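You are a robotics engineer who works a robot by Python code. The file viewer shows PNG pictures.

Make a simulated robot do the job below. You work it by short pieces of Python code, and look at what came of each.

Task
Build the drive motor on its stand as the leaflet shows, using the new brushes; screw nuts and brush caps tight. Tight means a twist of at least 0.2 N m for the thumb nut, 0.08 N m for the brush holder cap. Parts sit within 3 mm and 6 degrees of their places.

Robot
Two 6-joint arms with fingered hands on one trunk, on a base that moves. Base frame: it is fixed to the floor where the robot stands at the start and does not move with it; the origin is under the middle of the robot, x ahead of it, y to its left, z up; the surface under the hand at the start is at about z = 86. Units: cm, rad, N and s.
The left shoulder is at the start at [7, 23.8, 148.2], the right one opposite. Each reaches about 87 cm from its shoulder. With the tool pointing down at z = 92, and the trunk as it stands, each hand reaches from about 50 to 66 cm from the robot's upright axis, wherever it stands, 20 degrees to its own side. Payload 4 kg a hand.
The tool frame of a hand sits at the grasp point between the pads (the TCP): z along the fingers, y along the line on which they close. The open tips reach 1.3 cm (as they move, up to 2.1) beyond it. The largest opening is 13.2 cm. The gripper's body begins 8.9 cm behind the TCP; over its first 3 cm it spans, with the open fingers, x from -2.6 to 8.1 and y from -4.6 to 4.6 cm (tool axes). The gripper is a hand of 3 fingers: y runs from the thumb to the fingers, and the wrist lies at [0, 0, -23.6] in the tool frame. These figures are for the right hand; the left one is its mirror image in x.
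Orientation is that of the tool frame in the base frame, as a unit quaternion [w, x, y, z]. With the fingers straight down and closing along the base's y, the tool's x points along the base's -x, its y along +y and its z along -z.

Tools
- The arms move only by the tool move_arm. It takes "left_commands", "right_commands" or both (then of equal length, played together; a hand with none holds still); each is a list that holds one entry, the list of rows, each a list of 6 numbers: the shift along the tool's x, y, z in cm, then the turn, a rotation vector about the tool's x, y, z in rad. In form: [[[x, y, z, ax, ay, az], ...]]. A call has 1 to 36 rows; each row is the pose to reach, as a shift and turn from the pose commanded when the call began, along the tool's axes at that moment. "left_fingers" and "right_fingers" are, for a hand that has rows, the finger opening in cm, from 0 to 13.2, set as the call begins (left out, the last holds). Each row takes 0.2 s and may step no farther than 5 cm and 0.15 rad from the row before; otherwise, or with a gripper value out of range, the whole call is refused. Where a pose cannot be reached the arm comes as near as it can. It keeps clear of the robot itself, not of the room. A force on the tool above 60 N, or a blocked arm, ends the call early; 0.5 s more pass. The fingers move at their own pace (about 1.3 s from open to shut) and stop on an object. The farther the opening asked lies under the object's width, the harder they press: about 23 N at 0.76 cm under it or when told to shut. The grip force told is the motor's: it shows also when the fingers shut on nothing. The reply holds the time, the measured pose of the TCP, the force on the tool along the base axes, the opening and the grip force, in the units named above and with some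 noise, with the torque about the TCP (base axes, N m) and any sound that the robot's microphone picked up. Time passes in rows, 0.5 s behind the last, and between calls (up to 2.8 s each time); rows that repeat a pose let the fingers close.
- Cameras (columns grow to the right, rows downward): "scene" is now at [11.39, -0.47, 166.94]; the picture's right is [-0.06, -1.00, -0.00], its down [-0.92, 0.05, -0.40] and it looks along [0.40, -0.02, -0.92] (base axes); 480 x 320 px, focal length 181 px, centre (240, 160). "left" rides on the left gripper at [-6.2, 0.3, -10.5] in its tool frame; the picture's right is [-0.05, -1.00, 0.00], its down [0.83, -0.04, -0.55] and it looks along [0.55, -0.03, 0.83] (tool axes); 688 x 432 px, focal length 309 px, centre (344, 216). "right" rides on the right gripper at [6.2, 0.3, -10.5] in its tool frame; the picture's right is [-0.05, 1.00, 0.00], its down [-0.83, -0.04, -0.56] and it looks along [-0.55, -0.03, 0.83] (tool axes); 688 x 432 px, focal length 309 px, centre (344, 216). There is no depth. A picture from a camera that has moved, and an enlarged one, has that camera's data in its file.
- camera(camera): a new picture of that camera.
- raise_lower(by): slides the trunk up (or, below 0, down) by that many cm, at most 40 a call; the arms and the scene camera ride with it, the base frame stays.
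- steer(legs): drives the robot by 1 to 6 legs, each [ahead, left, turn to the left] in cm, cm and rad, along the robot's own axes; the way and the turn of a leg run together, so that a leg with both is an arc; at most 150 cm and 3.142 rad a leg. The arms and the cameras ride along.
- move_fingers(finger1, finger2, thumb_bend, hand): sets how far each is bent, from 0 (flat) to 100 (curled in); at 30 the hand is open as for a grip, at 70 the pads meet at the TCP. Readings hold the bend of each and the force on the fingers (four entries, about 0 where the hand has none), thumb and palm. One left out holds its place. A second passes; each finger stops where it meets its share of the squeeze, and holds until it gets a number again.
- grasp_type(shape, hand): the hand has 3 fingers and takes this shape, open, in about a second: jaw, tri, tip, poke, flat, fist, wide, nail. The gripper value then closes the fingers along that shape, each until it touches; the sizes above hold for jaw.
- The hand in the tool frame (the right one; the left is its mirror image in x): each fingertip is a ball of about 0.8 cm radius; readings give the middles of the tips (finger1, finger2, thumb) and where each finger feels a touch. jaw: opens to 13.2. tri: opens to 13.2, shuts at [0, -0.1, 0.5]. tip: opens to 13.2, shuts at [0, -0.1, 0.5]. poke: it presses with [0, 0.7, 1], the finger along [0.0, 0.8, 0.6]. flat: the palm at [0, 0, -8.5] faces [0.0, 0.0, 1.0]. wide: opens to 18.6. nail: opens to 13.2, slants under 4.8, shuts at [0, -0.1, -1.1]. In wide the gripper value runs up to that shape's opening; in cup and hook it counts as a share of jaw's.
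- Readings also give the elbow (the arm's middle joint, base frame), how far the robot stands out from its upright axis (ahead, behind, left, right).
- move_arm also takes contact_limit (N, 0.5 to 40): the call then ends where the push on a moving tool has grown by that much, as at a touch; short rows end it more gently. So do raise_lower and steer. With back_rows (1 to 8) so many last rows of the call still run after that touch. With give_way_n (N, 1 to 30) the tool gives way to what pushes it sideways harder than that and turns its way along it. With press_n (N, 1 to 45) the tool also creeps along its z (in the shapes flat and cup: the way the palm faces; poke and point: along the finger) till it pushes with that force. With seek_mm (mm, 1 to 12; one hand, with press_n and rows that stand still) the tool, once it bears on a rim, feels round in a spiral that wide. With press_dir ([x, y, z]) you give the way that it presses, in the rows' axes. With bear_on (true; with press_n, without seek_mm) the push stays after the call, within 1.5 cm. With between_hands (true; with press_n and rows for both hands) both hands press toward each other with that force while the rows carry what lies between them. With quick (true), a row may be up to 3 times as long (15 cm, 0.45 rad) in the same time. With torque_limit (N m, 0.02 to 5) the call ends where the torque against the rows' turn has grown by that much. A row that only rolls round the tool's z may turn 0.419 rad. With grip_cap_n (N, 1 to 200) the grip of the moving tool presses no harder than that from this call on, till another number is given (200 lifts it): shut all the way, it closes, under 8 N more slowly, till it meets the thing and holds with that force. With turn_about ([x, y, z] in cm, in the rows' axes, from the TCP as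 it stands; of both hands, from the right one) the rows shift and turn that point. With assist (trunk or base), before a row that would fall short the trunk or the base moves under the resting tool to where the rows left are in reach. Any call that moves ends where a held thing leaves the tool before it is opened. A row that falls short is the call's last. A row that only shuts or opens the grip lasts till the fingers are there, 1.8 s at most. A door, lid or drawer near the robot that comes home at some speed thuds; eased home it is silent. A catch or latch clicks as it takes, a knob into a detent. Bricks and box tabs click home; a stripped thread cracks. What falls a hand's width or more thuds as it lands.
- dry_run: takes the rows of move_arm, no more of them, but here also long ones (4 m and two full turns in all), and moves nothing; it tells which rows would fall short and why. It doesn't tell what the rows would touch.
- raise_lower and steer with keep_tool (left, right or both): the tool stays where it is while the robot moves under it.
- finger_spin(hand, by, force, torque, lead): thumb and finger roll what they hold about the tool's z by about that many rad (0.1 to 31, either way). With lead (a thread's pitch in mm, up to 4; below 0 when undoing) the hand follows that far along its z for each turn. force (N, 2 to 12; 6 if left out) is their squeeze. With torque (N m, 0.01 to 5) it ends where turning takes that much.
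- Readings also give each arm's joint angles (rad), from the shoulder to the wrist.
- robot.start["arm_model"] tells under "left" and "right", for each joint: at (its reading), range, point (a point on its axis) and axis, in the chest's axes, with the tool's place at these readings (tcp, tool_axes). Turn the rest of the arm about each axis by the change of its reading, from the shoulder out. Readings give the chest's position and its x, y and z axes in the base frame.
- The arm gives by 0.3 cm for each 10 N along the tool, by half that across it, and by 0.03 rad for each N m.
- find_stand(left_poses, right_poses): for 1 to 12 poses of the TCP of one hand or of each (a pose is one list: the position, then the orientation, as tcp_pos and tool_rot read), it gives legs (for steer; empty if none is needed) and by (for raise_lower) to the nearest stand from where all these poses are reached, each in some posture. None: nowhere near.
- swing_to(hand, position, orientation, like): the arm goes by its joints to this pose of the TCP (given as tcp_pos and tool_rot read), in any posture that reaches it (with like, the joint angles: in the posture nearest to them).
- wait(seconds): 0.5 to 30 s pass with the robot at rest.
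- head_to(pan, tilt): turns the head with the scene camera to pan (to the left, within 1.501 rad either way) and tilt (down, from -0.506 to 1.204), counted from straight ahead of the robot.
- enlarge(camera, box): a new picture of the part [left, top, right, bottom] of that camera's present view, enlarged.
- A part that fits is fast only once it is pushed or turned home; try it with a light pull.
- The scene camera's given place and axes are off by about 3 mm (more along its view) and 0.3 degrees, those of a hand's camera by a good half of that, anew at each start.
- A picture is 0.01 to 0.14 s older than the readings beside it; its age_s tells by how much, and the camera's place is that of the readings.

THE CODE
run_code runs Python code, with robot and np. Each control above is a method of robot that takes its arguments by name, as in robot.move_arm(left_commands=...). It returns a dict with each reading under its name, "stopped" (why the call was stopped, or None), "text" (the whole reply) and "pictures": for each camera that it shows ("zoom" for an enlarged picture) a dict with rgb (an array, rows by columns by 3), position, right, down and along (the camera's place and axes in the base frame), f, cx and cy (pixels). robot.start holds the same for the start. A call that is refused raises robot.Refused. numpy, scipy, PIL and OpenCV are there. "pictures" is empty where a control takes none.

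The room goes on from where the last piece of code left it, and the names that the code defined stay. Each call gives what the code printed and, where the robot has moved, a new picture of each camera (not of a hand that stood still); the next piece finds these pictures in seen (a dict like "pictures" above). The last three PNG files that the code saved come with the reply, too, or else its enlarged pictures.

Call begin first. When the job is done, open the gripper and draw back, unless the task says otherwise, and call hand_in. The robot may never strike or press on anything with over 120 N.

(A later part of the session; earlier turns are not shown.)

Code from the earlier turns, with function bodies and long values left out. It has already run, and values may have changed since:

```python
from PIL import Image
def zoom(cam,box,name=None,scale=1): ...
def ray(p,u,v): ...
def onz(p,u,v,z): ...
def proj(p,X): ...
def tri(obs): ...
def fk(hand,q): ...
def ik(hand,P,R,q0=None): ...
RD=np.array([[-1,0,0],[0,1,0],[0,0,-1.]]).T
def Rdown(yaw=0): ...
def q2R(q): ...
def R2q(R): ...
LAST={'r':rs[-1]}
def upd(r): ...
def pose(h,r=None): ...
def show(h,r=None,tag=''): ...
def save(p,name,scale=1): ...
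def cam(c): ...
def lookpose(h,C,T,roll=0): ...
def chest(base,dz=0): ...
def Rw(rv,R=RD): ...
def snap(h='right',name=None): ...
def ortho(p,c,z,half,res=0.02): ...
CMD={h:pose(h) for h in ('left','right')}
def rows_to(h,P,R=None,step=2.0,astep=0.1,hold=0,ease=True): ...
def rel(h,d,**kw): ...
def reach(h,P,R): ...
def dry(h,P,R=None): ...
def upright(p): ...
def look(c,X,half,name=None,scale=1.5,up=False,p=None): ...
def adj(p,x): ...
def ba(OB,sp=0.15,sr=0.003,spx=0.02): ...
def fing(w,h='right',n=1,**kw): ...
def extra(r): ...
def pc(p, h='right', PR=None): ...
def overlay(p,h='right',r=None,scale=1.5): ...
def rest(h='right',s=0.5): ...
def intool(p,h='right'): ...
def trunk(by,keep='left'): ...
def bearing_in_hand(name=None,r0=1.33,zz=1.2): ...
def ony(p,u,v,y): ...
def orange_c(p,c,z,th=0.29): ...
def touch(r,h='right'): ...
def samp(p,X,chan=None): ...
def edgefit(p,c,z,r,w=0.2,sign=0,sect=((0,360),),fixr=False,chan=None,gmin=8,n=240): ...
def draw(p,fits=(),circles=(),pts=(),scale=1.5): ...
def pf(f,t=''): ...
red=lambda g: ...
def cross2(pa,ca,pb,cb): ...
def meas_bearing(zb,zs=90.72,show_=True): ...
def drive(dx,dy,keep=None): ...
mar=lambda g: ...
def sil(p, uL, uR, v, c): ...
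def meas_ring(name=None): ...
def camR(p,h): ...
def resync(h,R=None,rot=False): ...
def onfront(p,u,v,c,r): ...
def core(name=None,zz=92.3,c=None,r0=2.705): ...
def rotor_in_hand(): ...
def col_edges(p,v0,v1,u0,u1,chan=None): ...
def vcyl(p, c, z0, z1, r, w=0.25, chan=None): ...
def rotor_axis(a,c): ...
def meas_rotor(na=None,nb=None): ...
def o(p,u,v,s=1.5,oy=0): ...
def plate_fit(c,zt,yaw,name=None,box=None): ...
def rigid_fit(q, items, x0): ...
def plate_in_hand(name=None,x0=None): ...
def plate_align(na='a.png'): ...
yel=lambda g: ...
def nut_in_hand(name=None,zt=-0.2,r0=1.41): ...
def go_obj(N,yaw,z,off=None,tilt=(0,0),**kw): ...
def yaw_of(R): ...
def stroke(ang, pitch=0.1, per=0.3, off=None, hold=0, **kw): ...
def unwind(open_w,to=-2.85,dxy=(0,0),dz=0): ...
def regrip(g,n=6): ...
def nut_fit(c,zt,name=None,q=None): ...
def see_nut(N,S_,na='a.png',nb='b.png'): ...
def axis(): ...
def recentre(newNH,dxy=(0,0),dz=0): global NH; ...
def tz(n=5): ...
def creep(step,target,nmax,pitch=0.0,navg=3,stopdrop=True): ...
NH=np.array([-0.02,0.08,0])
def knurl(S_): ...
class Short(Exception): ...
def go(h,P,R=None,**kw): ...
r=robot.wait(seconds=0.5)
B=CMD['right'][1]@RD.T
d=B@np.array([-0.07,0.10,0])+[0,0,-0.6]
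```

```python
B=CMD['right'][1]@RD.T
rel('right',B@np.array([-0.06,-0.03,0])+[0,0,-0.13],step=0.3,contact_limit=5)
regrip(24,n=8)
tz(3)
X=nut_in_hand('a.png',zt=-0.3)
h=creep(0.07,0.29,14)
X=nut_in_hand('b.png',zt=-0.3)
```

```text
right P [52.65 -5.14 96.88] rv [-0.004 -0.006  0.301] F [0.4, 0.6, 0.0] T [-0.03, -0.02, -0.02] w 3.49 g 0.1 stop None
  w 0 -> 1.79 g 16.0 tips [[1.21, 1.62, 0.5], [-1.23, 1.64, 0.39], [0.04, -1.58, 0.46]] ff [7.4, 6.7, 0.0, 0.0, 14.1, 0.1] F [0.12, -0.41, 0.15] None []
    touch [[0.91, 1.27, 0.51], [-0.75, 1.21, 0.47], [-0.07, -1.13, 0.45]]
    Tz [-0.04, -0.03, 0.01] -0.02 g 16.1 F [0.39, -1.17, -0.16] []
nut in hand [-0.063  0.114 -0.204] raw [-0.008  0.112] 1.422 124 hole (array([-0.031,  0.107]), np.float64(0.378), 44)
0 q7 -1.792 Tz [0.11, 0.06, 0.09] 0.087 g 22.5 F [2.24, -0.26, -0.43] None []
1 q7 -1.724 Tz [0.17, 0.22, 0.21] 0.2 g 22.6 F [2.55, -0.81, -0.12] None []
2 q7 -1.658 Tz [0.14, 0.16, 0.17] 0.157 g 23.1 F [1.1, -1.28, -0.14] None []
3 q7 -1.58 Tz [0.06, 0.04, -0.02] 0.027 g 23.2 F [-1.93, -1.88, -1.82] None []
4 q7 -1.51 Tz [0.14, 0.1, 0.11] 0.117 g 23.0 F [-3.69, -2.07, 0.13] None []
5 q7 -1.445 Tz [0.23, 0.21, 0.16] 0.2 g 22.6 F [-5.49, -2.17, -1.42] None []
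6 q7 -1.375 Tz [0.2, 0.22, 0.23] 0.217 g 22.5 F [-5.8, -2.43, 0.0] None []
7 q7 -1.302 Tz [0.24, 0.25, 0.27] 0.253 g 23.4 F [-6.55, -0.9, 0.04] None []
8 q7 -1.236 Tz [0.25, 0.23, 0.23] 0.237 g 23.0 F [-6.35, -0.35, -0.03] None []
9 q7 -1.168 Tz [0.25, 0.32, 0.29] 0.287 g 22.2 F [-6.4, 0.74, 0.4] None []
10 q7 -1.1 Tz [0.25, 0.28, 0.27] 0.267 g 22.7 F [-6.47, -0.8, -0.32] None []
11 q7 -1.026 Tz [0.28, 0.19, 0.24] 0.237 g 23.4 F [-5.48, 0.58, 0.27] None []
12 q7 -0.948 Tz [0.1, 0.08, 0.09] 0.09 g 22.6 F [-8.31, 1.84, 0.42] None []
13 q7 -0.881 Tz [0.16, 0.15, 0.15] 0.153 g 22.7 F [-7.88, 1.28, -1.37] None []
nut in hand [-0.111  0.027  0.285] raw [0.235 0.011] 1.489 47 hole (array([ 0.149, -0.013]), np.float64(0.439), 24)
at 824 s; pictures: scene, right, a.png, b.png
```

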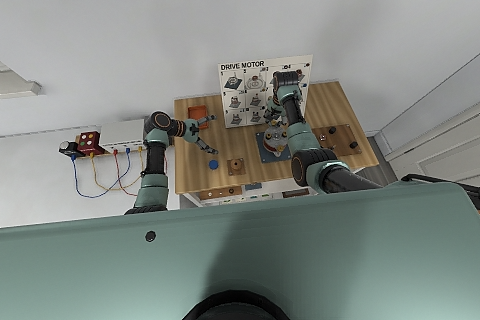

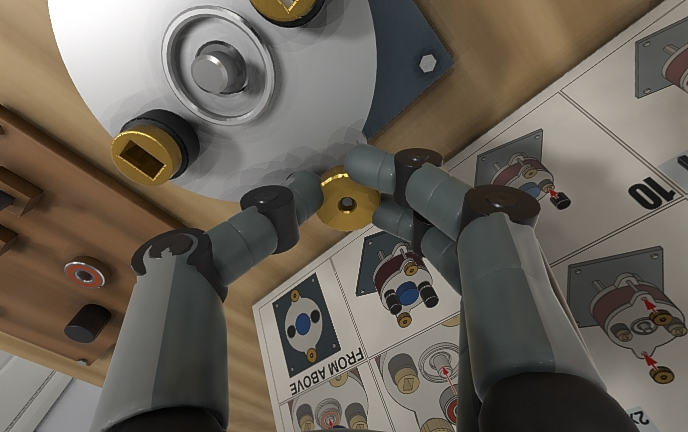

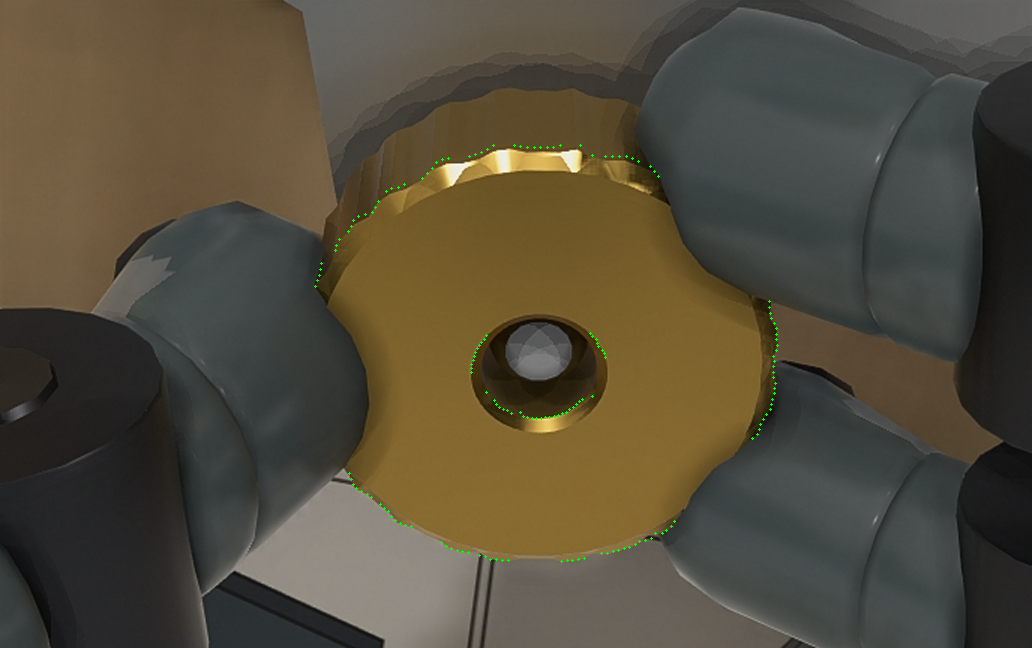

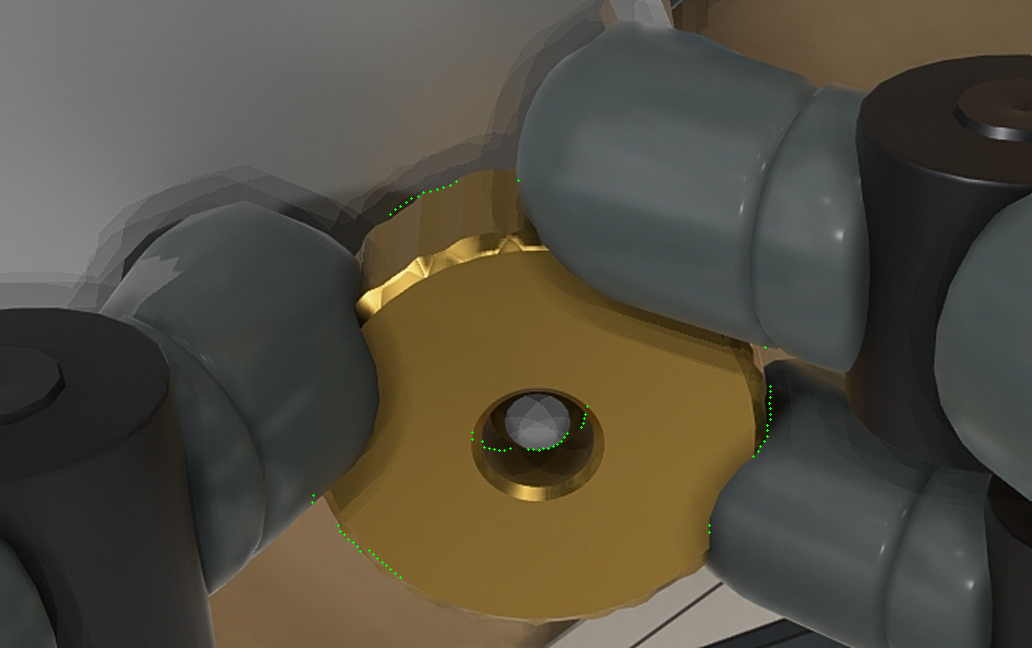

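```python
fing(3.5,n=4)
print(LAST['r']['right_fingertips'])
upd(robot.wait(seconds=0.5))
X=nut_in_hand('a.png',zt=-0.3)
z=look('left',[52.6,-5.15,96.5],5,'b.png',up=True)
```

```text
  w 3.5 -> 3.59 g 0.1 tips [[1.15, 2.65, 0.47], [-1.11, 2.62, 0.54], [0.06, -2.71, 0.29]] ff [0.1, 0.0, 0.1, 0.0, 0.0, 0.0] F [-0.76, -0.1, 0.11] None []
[[1.15, 2.65, 0.47], [-1.11, 2.62, 0.54], [0.06, -2.71, 0.29]]
nut in hand [ 0.624  0.092 -1.284] raw [0.058 0.109] 1.294 111 hole (array([0.06 , 0.097]), np.float64(0.386), 19)
at 828 s; pictures: scene, right, a.png, b.png
```

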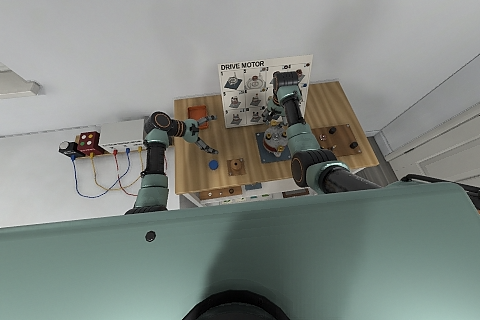

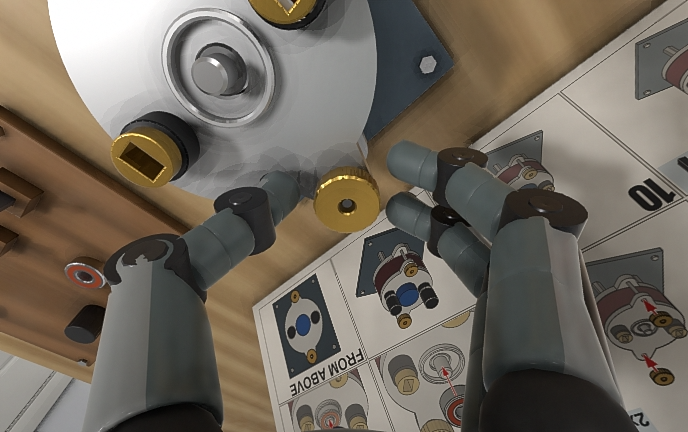

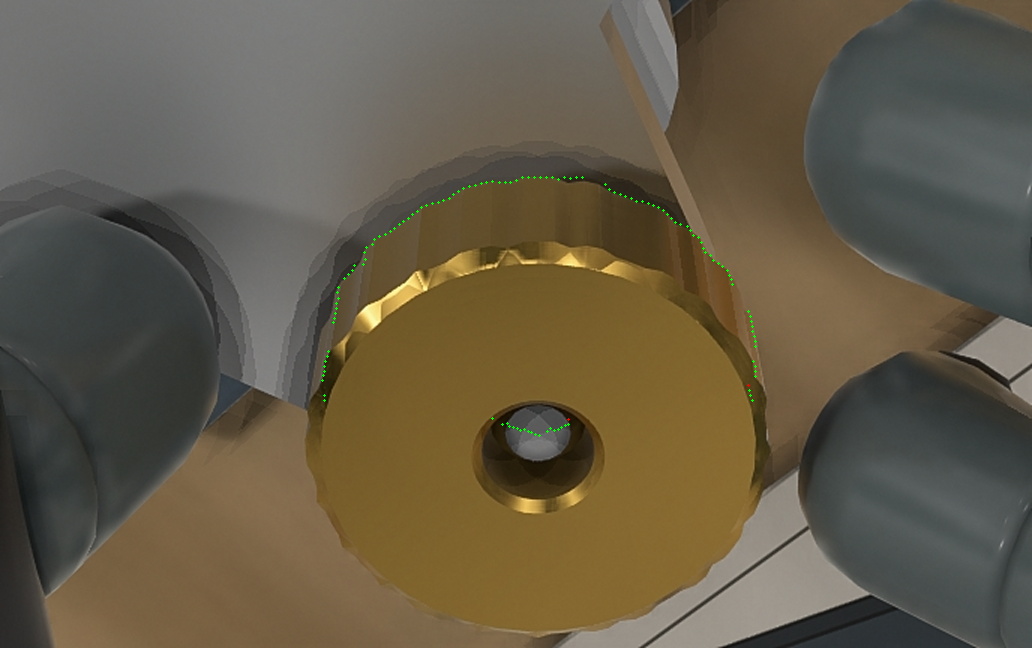

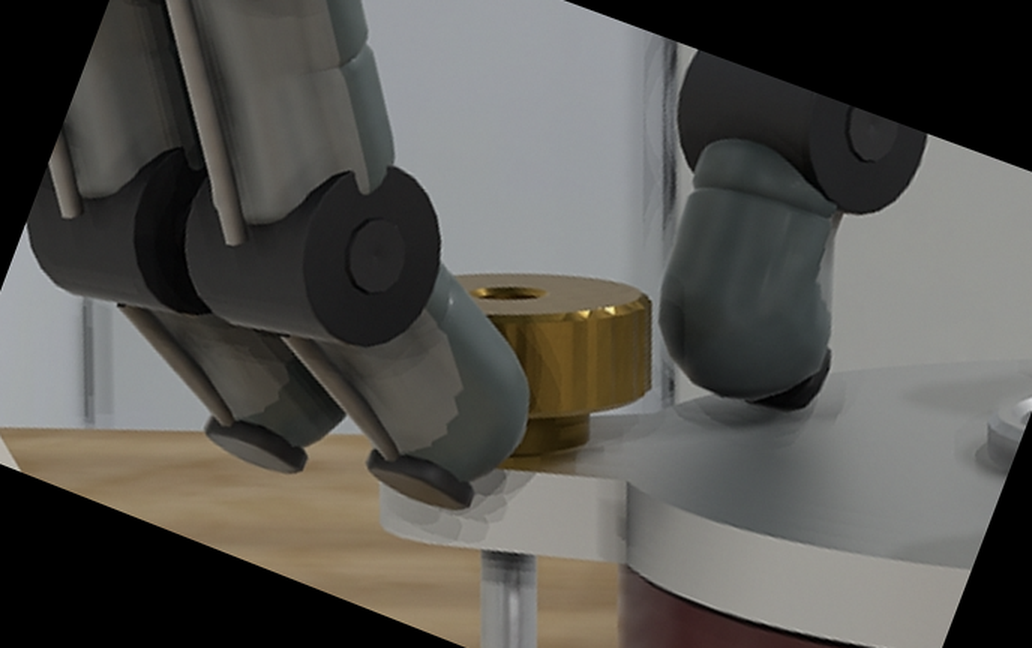

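```python
def nut_in_hand(name=None,zt=-0.2,r0=1.41,c0=(0,0)):
    z=zoom('right',[284,140,404,245]); q=intool(z)
    f=edgefit(q,c0,zt,1.38,0.2,-1,chan=yel)
    f=edgefit(q,f['c'],zt,f['r'],0.08,-1,chan=yel)
    k=r0/f['r']; o_=q['position']; X=o_+(np.r_[f['c'],zt]-o_)*k
    h=edgefit(q,f['c']-[0.05,0],zt,0.4,0.06,0,n=90,gmin=5)
    print('nut in hand',X,'raw',f['c'],round(f['r'],3),f['n'],'hole',None if h is None else (h['c'],round(h['r'],3),h['n']))
    if name: save(draw(q,[f,h]),name)
    return X
X=nut_in_hand('a.png',zt=-0.2,c0=(-0.45,0.1))
print(CMD['right'],pose('right'))
resync('right',rot=False)
```

```text
nut in hand [-0.012  0.134 -1.001] raw [-0.44   0.145] 1.314 27 hole (array([-0.558,  0.135]), np.float64(0.335), 25)
(array([52.476, -5.079, 96.87 ]), array([[-0.778,  0.629,  0.   ],
       [ 0.629,  0.778,  0.   ],
       [ 0.   ,  0.   , -1.   ]])) (array([52.15, -4.86, 96.81]), array([[-0.782,  0.623, -0.003],
       [ 0.623,  0.782, -0.003],
       [ 0.001, -0.004, -1.   ]]))
resync right [52.091 -4.895 96.867] was [52.476 -5.079 96.87 ] tcp-cam [ 0.118  0.07  -0.115] rot err [-0.003  0.003  0.007] [-0.003  0.005  0.008]
at 828 s; pictures: scene, a.png
```

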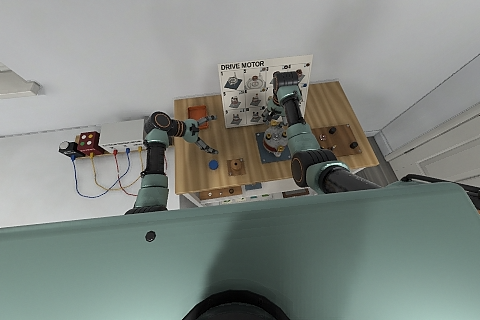

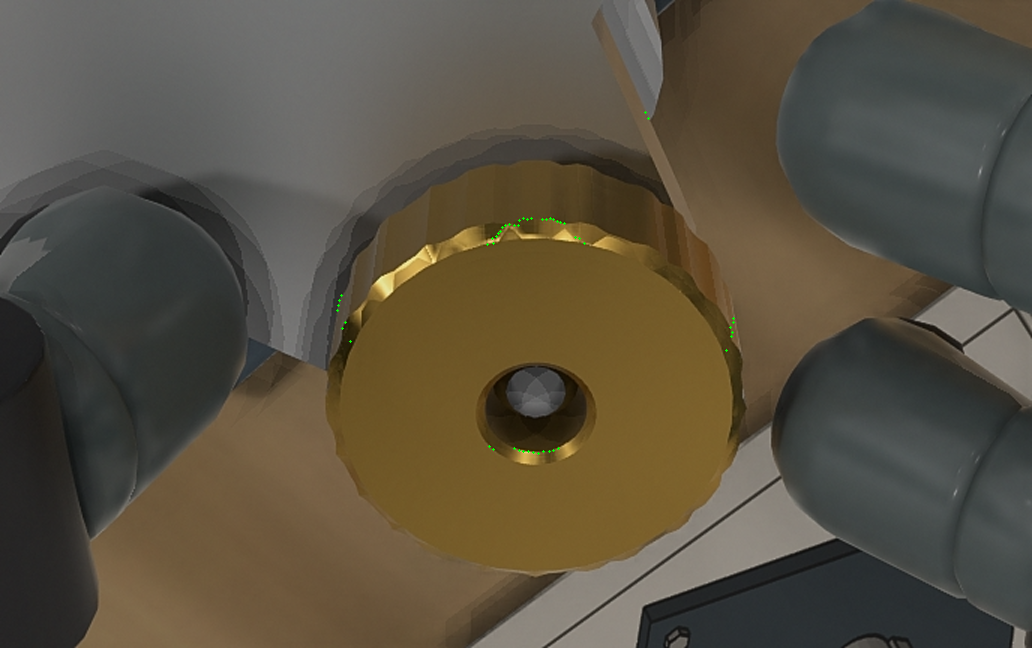

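```python
X=nut_in_hand('a.png',zt=-0.2,c0=(0.42,0.1))
B=CMD['right'][1]@RD.T
d=np.r_[X[:2]-NH[:2],0]
print(d)
if np.linalg.norm(d)<0.7:
    rel('right',B@d,step=0.3)
    stroke(-0.9,pitch=0,per=0.3)
    upd(robot.wait(seconds=0.5))
    X=nut_in_hand('b.png',zt=-0.2)
```

```text
nut in hand [ 0.564  0.078 -0.316] raw [0.492 0.08 ] 1.395 199 hole (array([0.508, 0.086]), np.float64(0.356), 59)
[ 0.584 -0.002  0.   ]
 right P [53.13 -5.53 97.1 ] rv [-0.004 -0.006 -0.681] F [-0.5, -0.5, -0.7] T [0.01, -0.01, -0.04] w 3.59 g 0.0 stop None
 right P [53.16 -5.43 97.13] rv [ 0.    -0.004  0.226] F [0.3, -0.7, 0.0] T [0.04, -0.01, 0.01] w 3.59 g 0.0 stop None
    turned -0.9 q7 -1.782 []
nut in hand [-0.414  0.488 -0.444] raw [-0.542  0.483] 1.379 205 hole (array([-0.573,  0.474]), np.float64(0.37), 46)
at 831 s; pictures: scene, right, a.png, b.png
```

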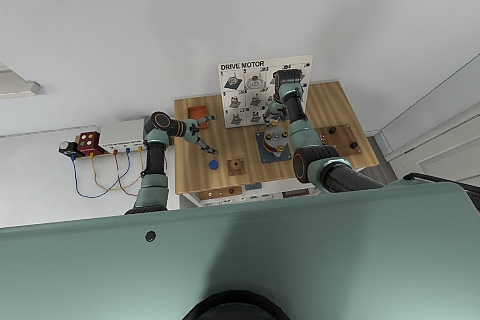

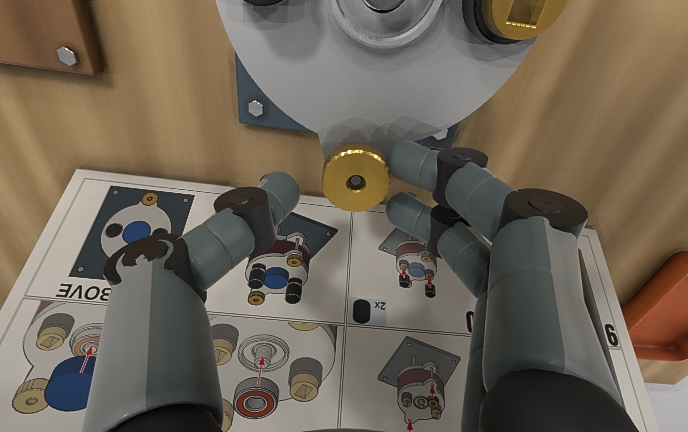

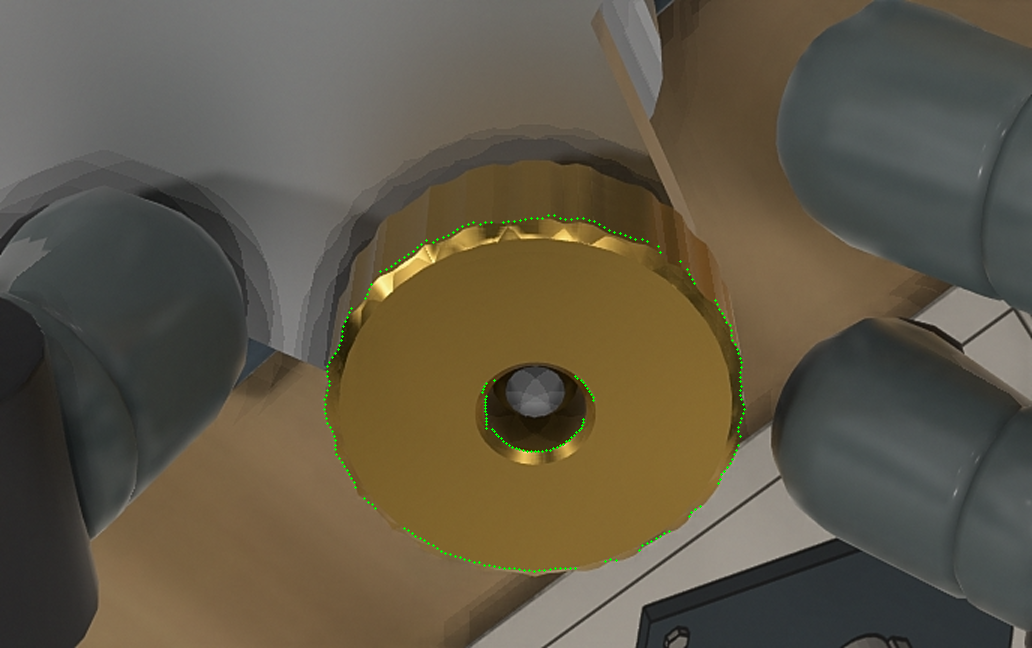

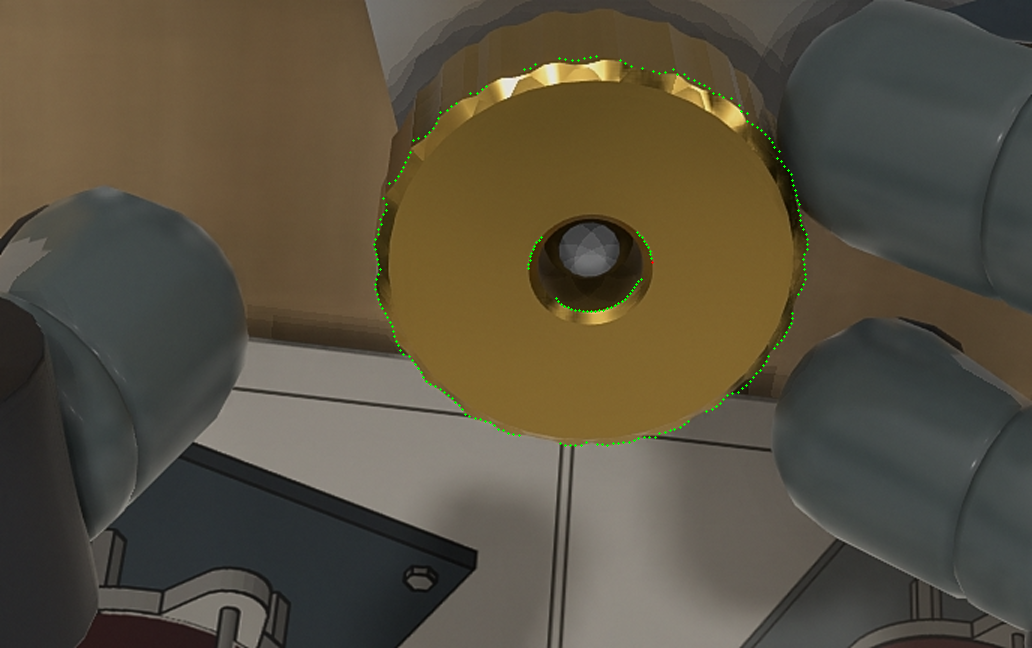

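```python
resync('right')
B=CMD['right'][1]@RD.T
d=np.r_[X[:2]-NH[:2],0]
rel('right',B@d+[0,0,-0.12],step=0.3)
upd(robot.wait(seconds=1.0))
X=nut_in_hand('b.png',zt=-0.3)
z=look('left',[52.6,-5.15,96.5],5,'a.png',up=True)
```

```text
resync right [53.114 -5.487 97.132] was [52.615 -5.263 96.867] tcp-cam [0.111 0.114 0.037] rot err [-0.002 -0.004 -0.002] [-0.001 -0.004  0.001]
 right P [52.56 -5.16 96.83] rv [-0.002 -0.004  0.218] F [0.0, -0.5, -0.6] T [0.0, 0.02, 0.01] w 3.59 g 0.1 stop None
nut in hand [ 0.04   0.016 -0.286] raw [0.048 0.016] 1.412 199 hole (array([0.022, 0.001]), np.float64(0.374), 46)
at 833 s; pictures: scene, right, b.png, a.png
```

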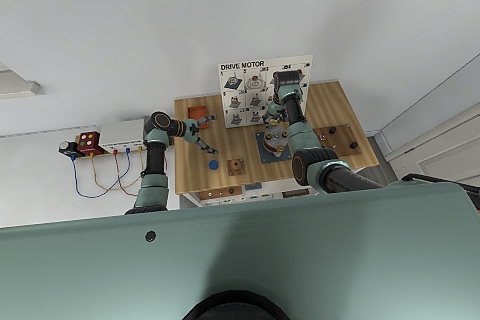

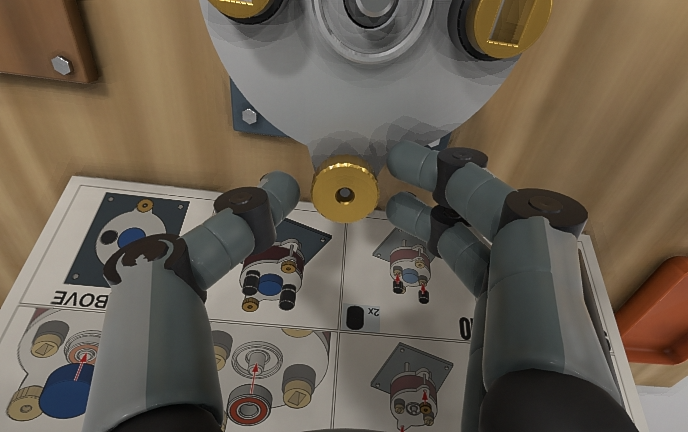

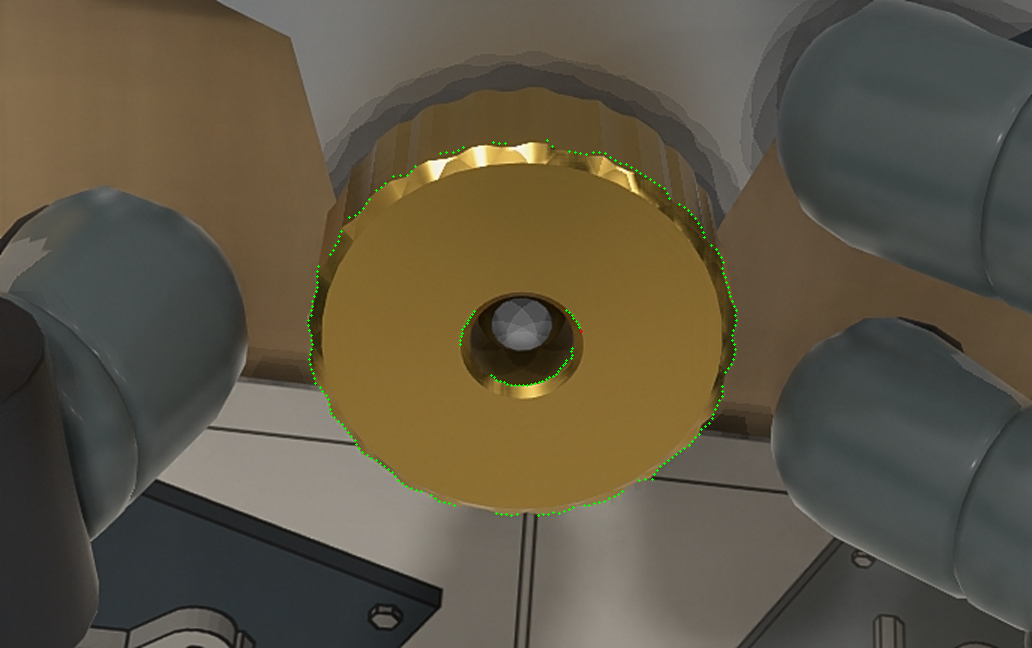

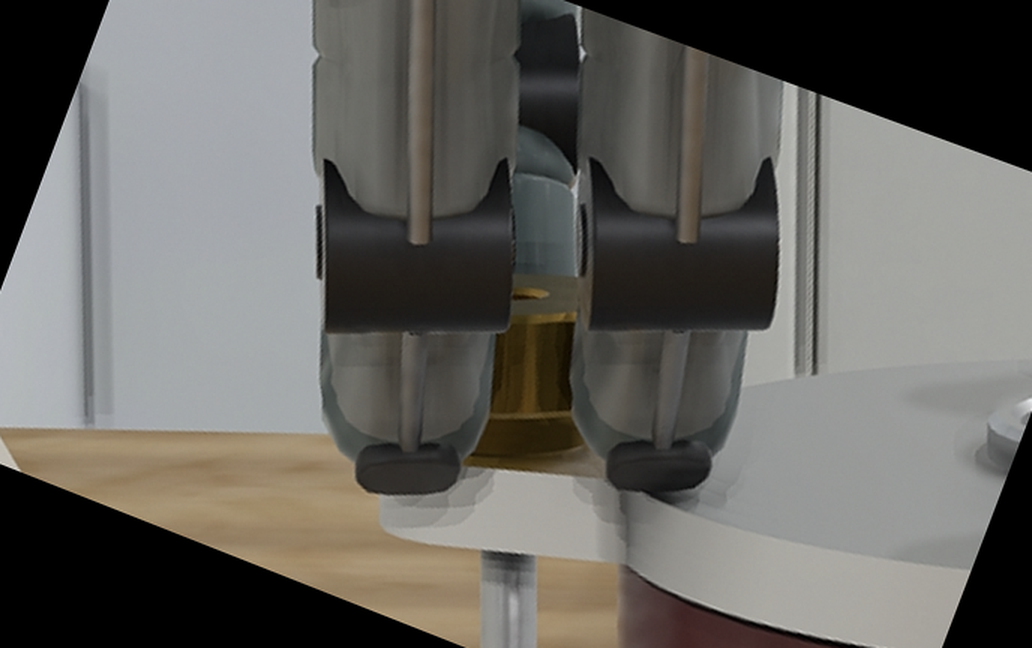

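```python
regrip(24,n=12)
tz(3)
h=creep(0.04,0.285,9,navg=4)
X=nut_in_hand('b.png',zt=-0.25)
```

```text
w 0 -> 1.9 g 22.9 tips [[1.23, 1.66, 0.39], [-1.16, 1.61, 0.43], [0.0, -1.7, 0.38]] ff [10.3, 11.8, 0.0, 0.0, 22.2, 0.0] F [-0.22, -2.12, 0.02] None []
    touch [[0.7, 1.32, 0.4], [-0.82, 1.28, 0.49], [-0.08, -1.13, 0.4]]
    Tz [-0.03, -0.05, -0.07] -0.05 g 23.0 F [-0.45, -2.68, -0.46] []
0 q7 -1.74 Tz [0.05, 0.07, 0.06, 0.08] 0.065 g 22.9 F [-0.17, -3.44, 0.13] None []
1 q7 -1.703 Tz [0.1, 0.05, 0.09, 0.1] 0.085 g 23.1 F [-0.74, -2.34, 0.02] None []
2 q7 -1.663 Tz [0.09, 0.18, 0.14, 0.16] 0.143 g 23.2 F [-0.78, -2.74, -0.08] None []
3 q7 -1.623 Tz [0.15, 0.15, 0.16, 0.16] 0.155 g 22.9 F [-1.57, -2.81, -0.17] None []
4 q7 -1.587 Tz [0.19, 0.19, 0.2, 0.2] 0.195 g 23.3 F [-2.11, -0.55, 0.0] None []
5 q7 -1.548 Tz [0.22, 0.23, 0.24, 0.21] 0.225 g 23.0 F [-2.25, -1.78, 0.32] None []
6 q7 -1.51 Tz [0.26, 0.26, 0.25, 0.27] 0.26 g 23.1 F [-1.61, -0.89, 0.09] None []
7 q7 -1.47 Tz [0.26, 0.25, 0.24, 0.28] 0.258 g 23.2 F [-1.65, 0.12, 0.15] None []
8 q7 -1.426 Tz [0.23, 0.23, 0.22, 0.23] 0.228 g 23.2 F [-2.76, 0.2, -0.21] None []
nut in hand [-0.033  0.166 -0.232] raw [-0.023  0.166] 1.412 147 hole (array([-0.041,  0.161]), np.float64(0.373), 50)
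at 857 s; pictures: scene, right, b.png
```

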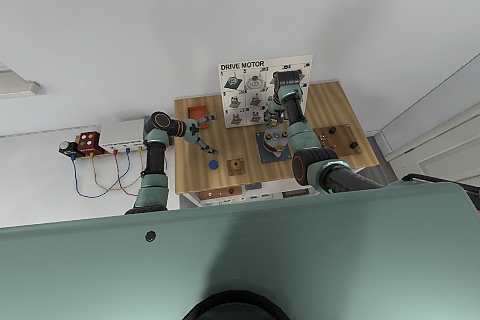

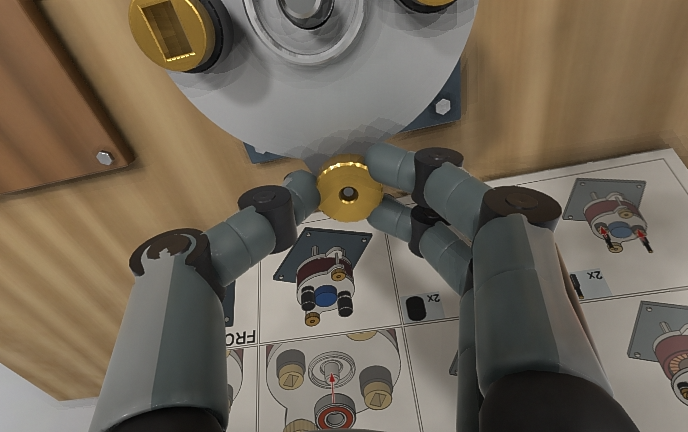

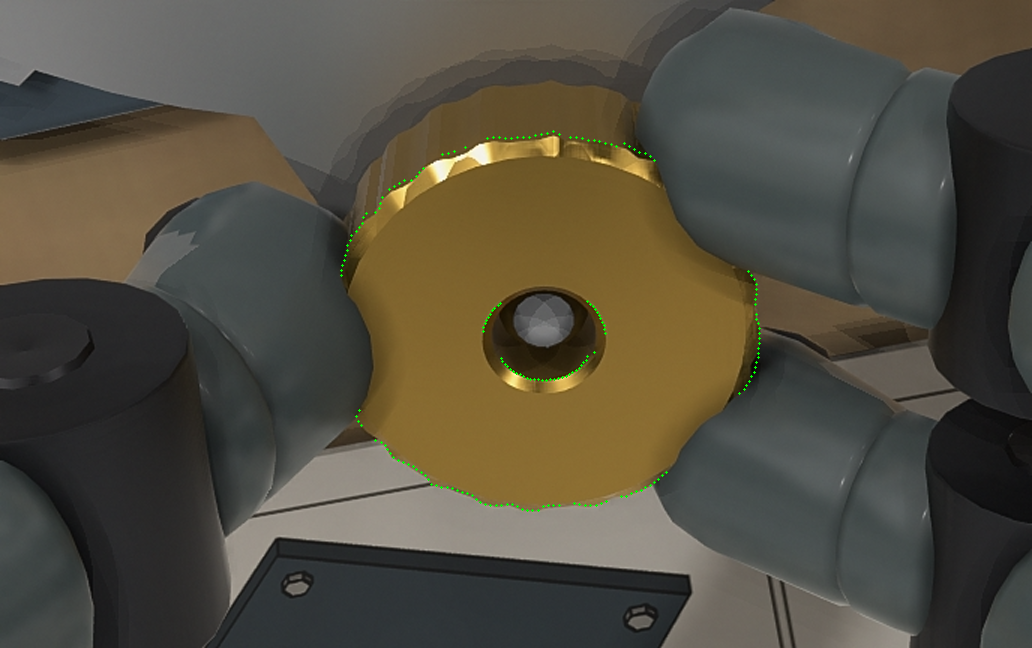

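```python
h=creep(0.04,0.295,7,navg=4)
X=nut_in_hand('b.png',zt=-0.25)
```

```text
0 q7 -1.389 Tz [0.23, 0.19, 0.22, 0.27] 0.228 g 23.2 F [-1.29, -0.59, 0.34] None []
1 q7 -1.349 Tz [0.19, 0.17, 0.18, 0.17] 0.178 g 23.2 F [-2.33, -0.02, -0.05] None []
2 q7 -1.302 Tz [0.07, 0.08, 0.05, 0.08] 0.07 g 23.2 F [-3.96, -0.34, 0.53] None []
3 q7 -1.26 Tz [0.09, 0.17, 0.13, 0.11] 0.125 g 23.0 F [-5.25, 0.23, 1.14] None []
4 q7 -1.223 Tz [0.03, 0.08, 0.03, 0.02] 0.04 g 22.8 F [-5.19, -0.44, 0.15] None []
5 q7 -1.183 Tz [0.09, 0.1, 0.09, 0.11] 0.098 g 22.8 F [-4.56, 0.07, 0.39] None []
6 q7 -1.145 Tz [0.18, 0.15, 0.17, 0.12] 0.155 g 23.1 F [-4.28, -1.17, -0.08] None []
nut in hand [ 0.384 -0.161 -0.896] raw [ 0.013 -0.135] 1.331 46 hole (array([-0.06, -0.14]), np.float64(0.408), 20)
at 871 s; pictures: scene, right, b.png
```

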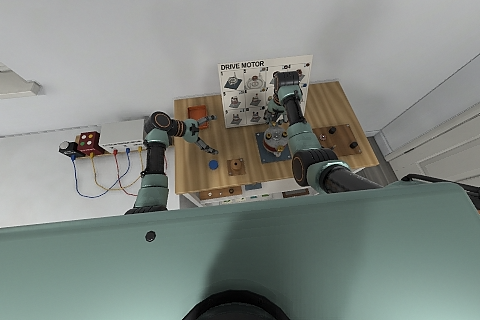

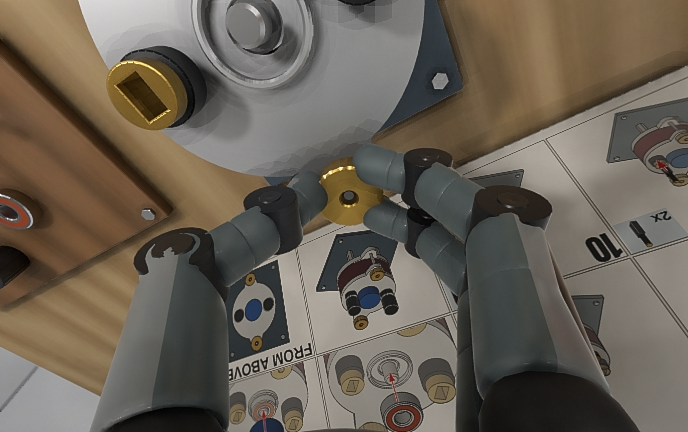

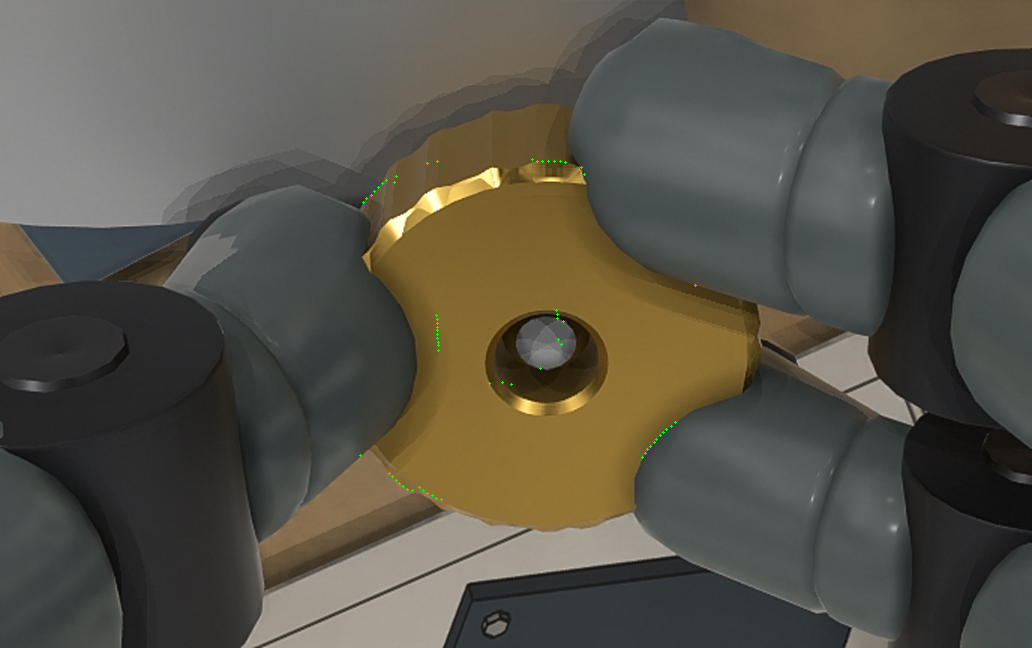

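```python
fing(3.9,n=4)
rel('right',[0,0,0.3],step=0.3)
rel('right',[0,0,4.2],step=1.0)
resync('right')
go('right',[48,-8,102],Rdown(0))
z=look('left',[45.85,-5.4,95.5],10,'a.png',up=True)
```

```text
w 3.9 -> 3.95 g 0.0 tips [[1.15, 2.73, 0.49], [-1.15, 2.72, 0.53], [0.0, -2.8, 0.46]] ff [0.0, 0.0, 0.0, 0.0, 0.0, 0.0] F [-0.47, -0.2, 0.27] None []
 right P [52.65 -5.15 97.08] rv [-0.004  0.    -0.415] F [0.2, -0.6, 0.3] T [0.01, -0.04, -0.04] w 3.95 g 0.0 stop None
 right P [ 52.67  -5.27 101.3 ] rv [-0.004 -0.002 -0.415] F [-0.6, -0.1, 0.7] T [-0.02, 0.0, -0.07] w 3.95 g 0.0 stop None
resync right [ 52.594  -5.295 101.324] was [ 52.589  -5.183 101.512] tcp-cam [ 0.111  0.051 -0.108] rot err [-0.004  0.001  0.005] [-0.003 -0.     0.004]
 right P [ 47.97  -8.05 101.94] rv [ 0.    -0.006  0.002] F [0.0, -0.5, 0.5] T [0.01, -0.03, 0.0] w 3.95 g 0.0 stop None
at 878 s; pictures: scene, right, a.png
```

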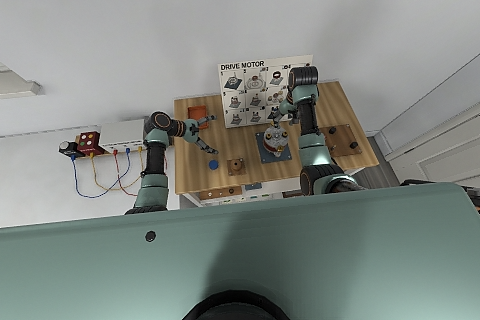

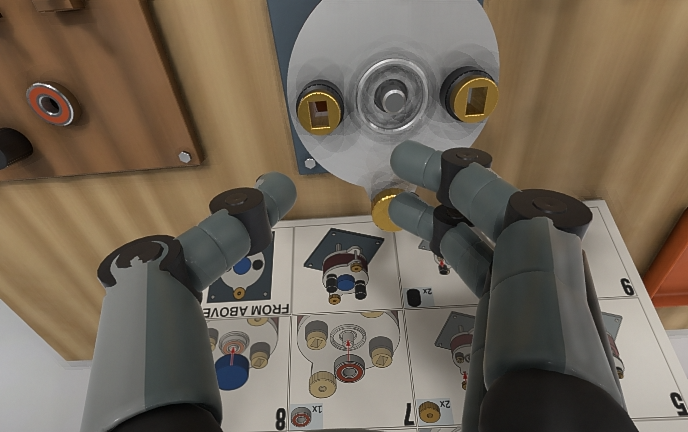

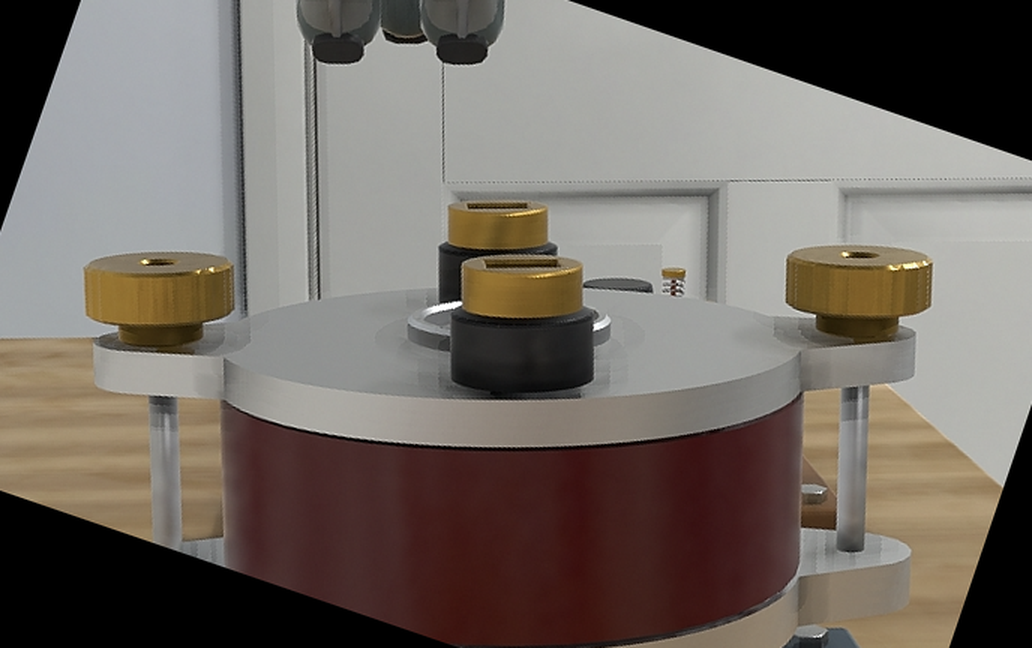

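```python
z=zoom('right',[200,290,420,432]); Image.fromarray(z['rgb'][::-1,::-1]).resize((1200,int(1200*z['rgb'].shape[0]/z['rgb'].shape[1])),Image.LANCZOS).save('a.png')
z=zoom('right',[200,205,480,320]); Image.fromarray(z['rgb'][::-1,::-1]).resize((1200,int(1200*z['rgb'].shape[0]/z['rgb'].shape[1])),Image.LANCZOS).save('b.png')
z=zoom('right',[290,35,510,160],'c.png',1.6)
```

```text
at 878 s; pictures: a.png, b.png, c.png
```

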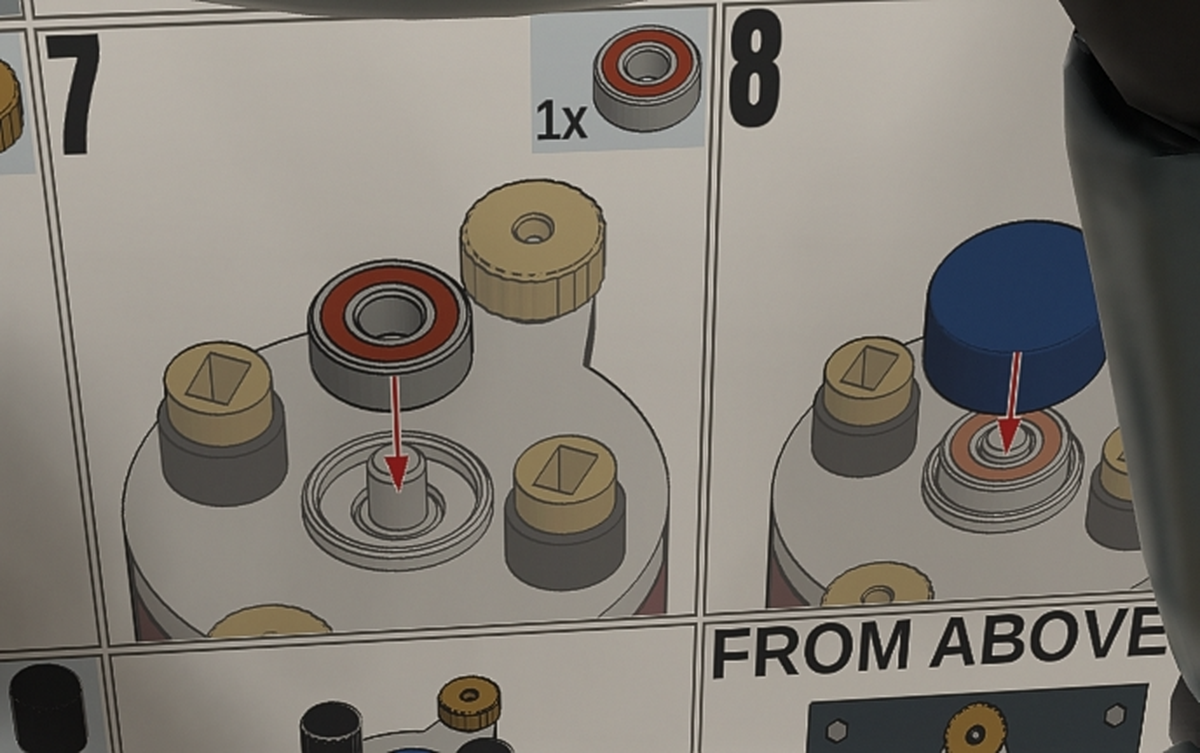

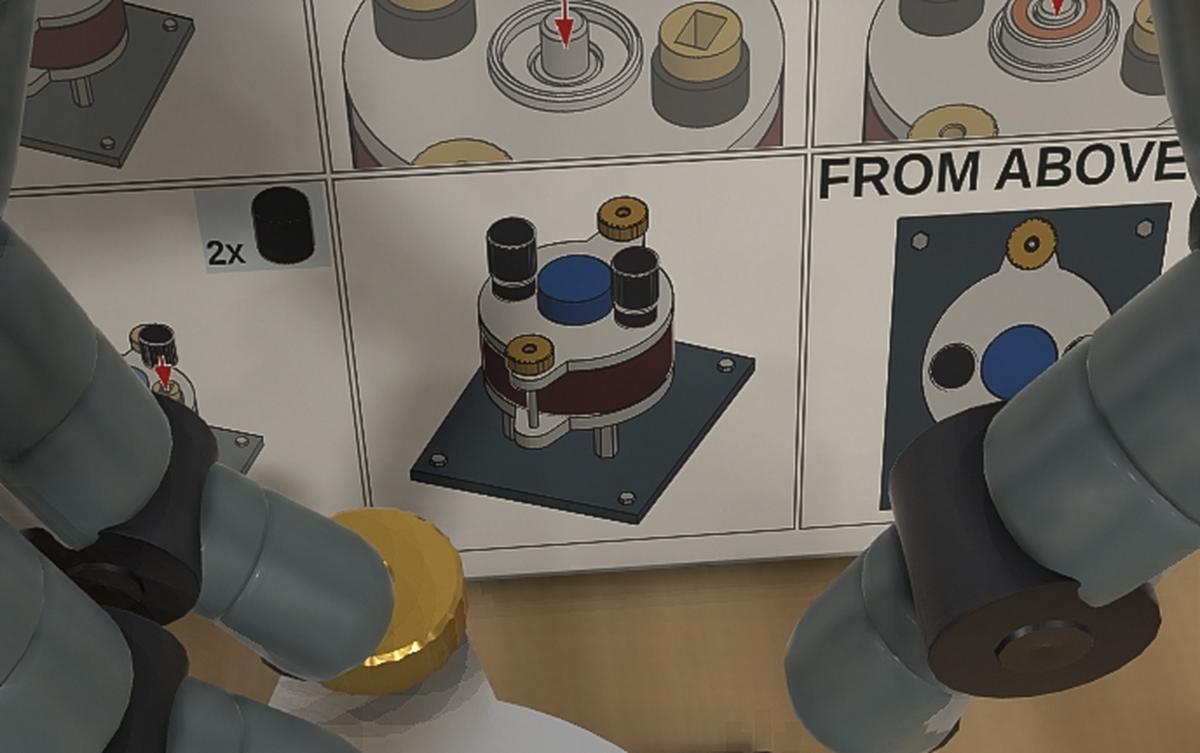

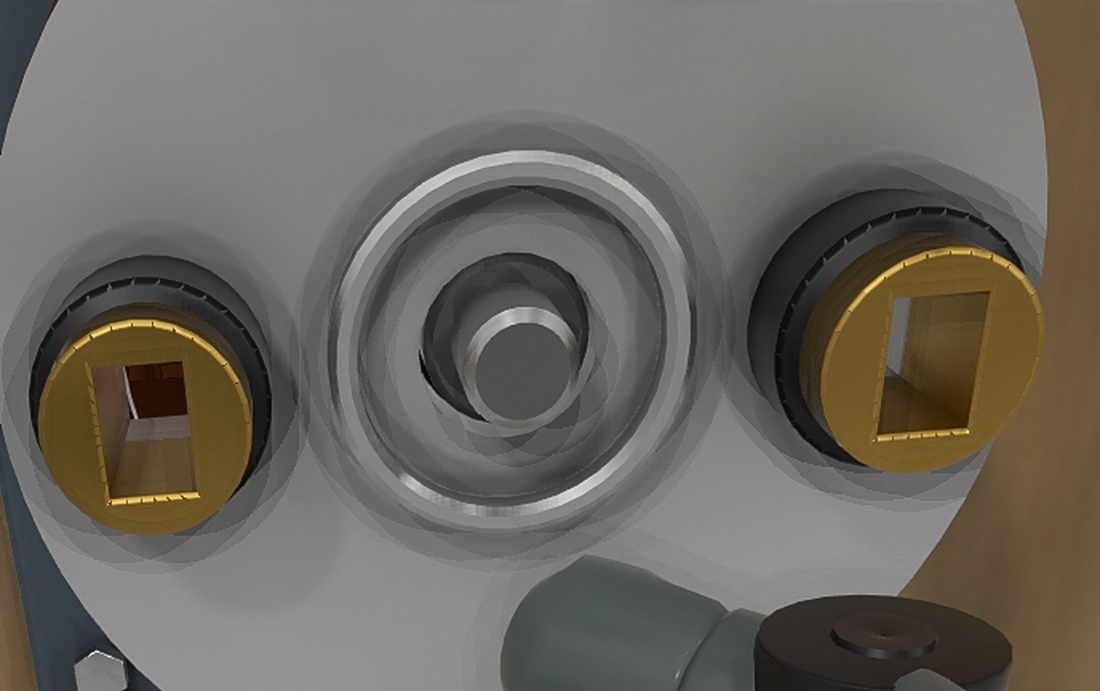

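```python
q=pc(z)
f1=edgefit(q,[45.85,-5.42],95.3,2.0,0.2,0); pf(f1,'rim outer')
f2=edgefit(q,[45.85,-5.42],96.45,0.5,0.15,1); pf(f2,'shaft top flat')
f3=edgefit(q,[45.7,-1.62],97.2,1.05,0.25,-1,chan=yel); pf(f3,'holder L')
f4=edgefit(q,[46.0,-9.22],97.2,1.05,0.25,-1,chan=yel); pf(f4,'holder R')
save(draw(q,[f1,f2,f3,f4]),'a.png')
go('right',[48,-18,101],Rdown(0))
trunk(-6,'left')
print(dry('right',[47.1,-30.7,87],Rdown(-0.15)))
go('right',[47.1,-30.7,97],Rdown(-0.15))
```

```text
rim outer (array([45.879, -5.323]), np.float64(1.959), 95.3, 165, 218, 0.014)
shaft top flat (array([45.805, -5.343]), np.float64(0.477), 96.45, 217, 217, 0.003)
holder L (array([45.739, -1.525]), np.float64(1.067), 97.2, 240, 240, 0.007)
holder R (array([45.977, -9.151]), np.float64(1.069), 97.2, 239, 240, 0.009)
 right P [ 48.12 -17.91 101.06] rv [ 0.    -0.006  0.002] F [-0.4, 0.2, 0.1] T [-0.02, 0.0, -0.01] w 3.95 g 0.1 stop None
trunk [-86.0, 8.0] [-5.27, 16.82, 141.74] []
   left exp [ 46.967  22.166 100.103] read [46.95 22.26 99.93]
   right exp [ 48. -18.  95.] read [ 48.02 -17.85  95.16]
True
 right P [ 47.13 -30.65  96.93] rv [-0.004 -0.004 -0.144] F [0.5, -0.7, 0.2] T [0.01, -0.01, 0.02] w 3.95 g 0.1 stop None
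at 883 s; pictures: scene, right, a.png
```

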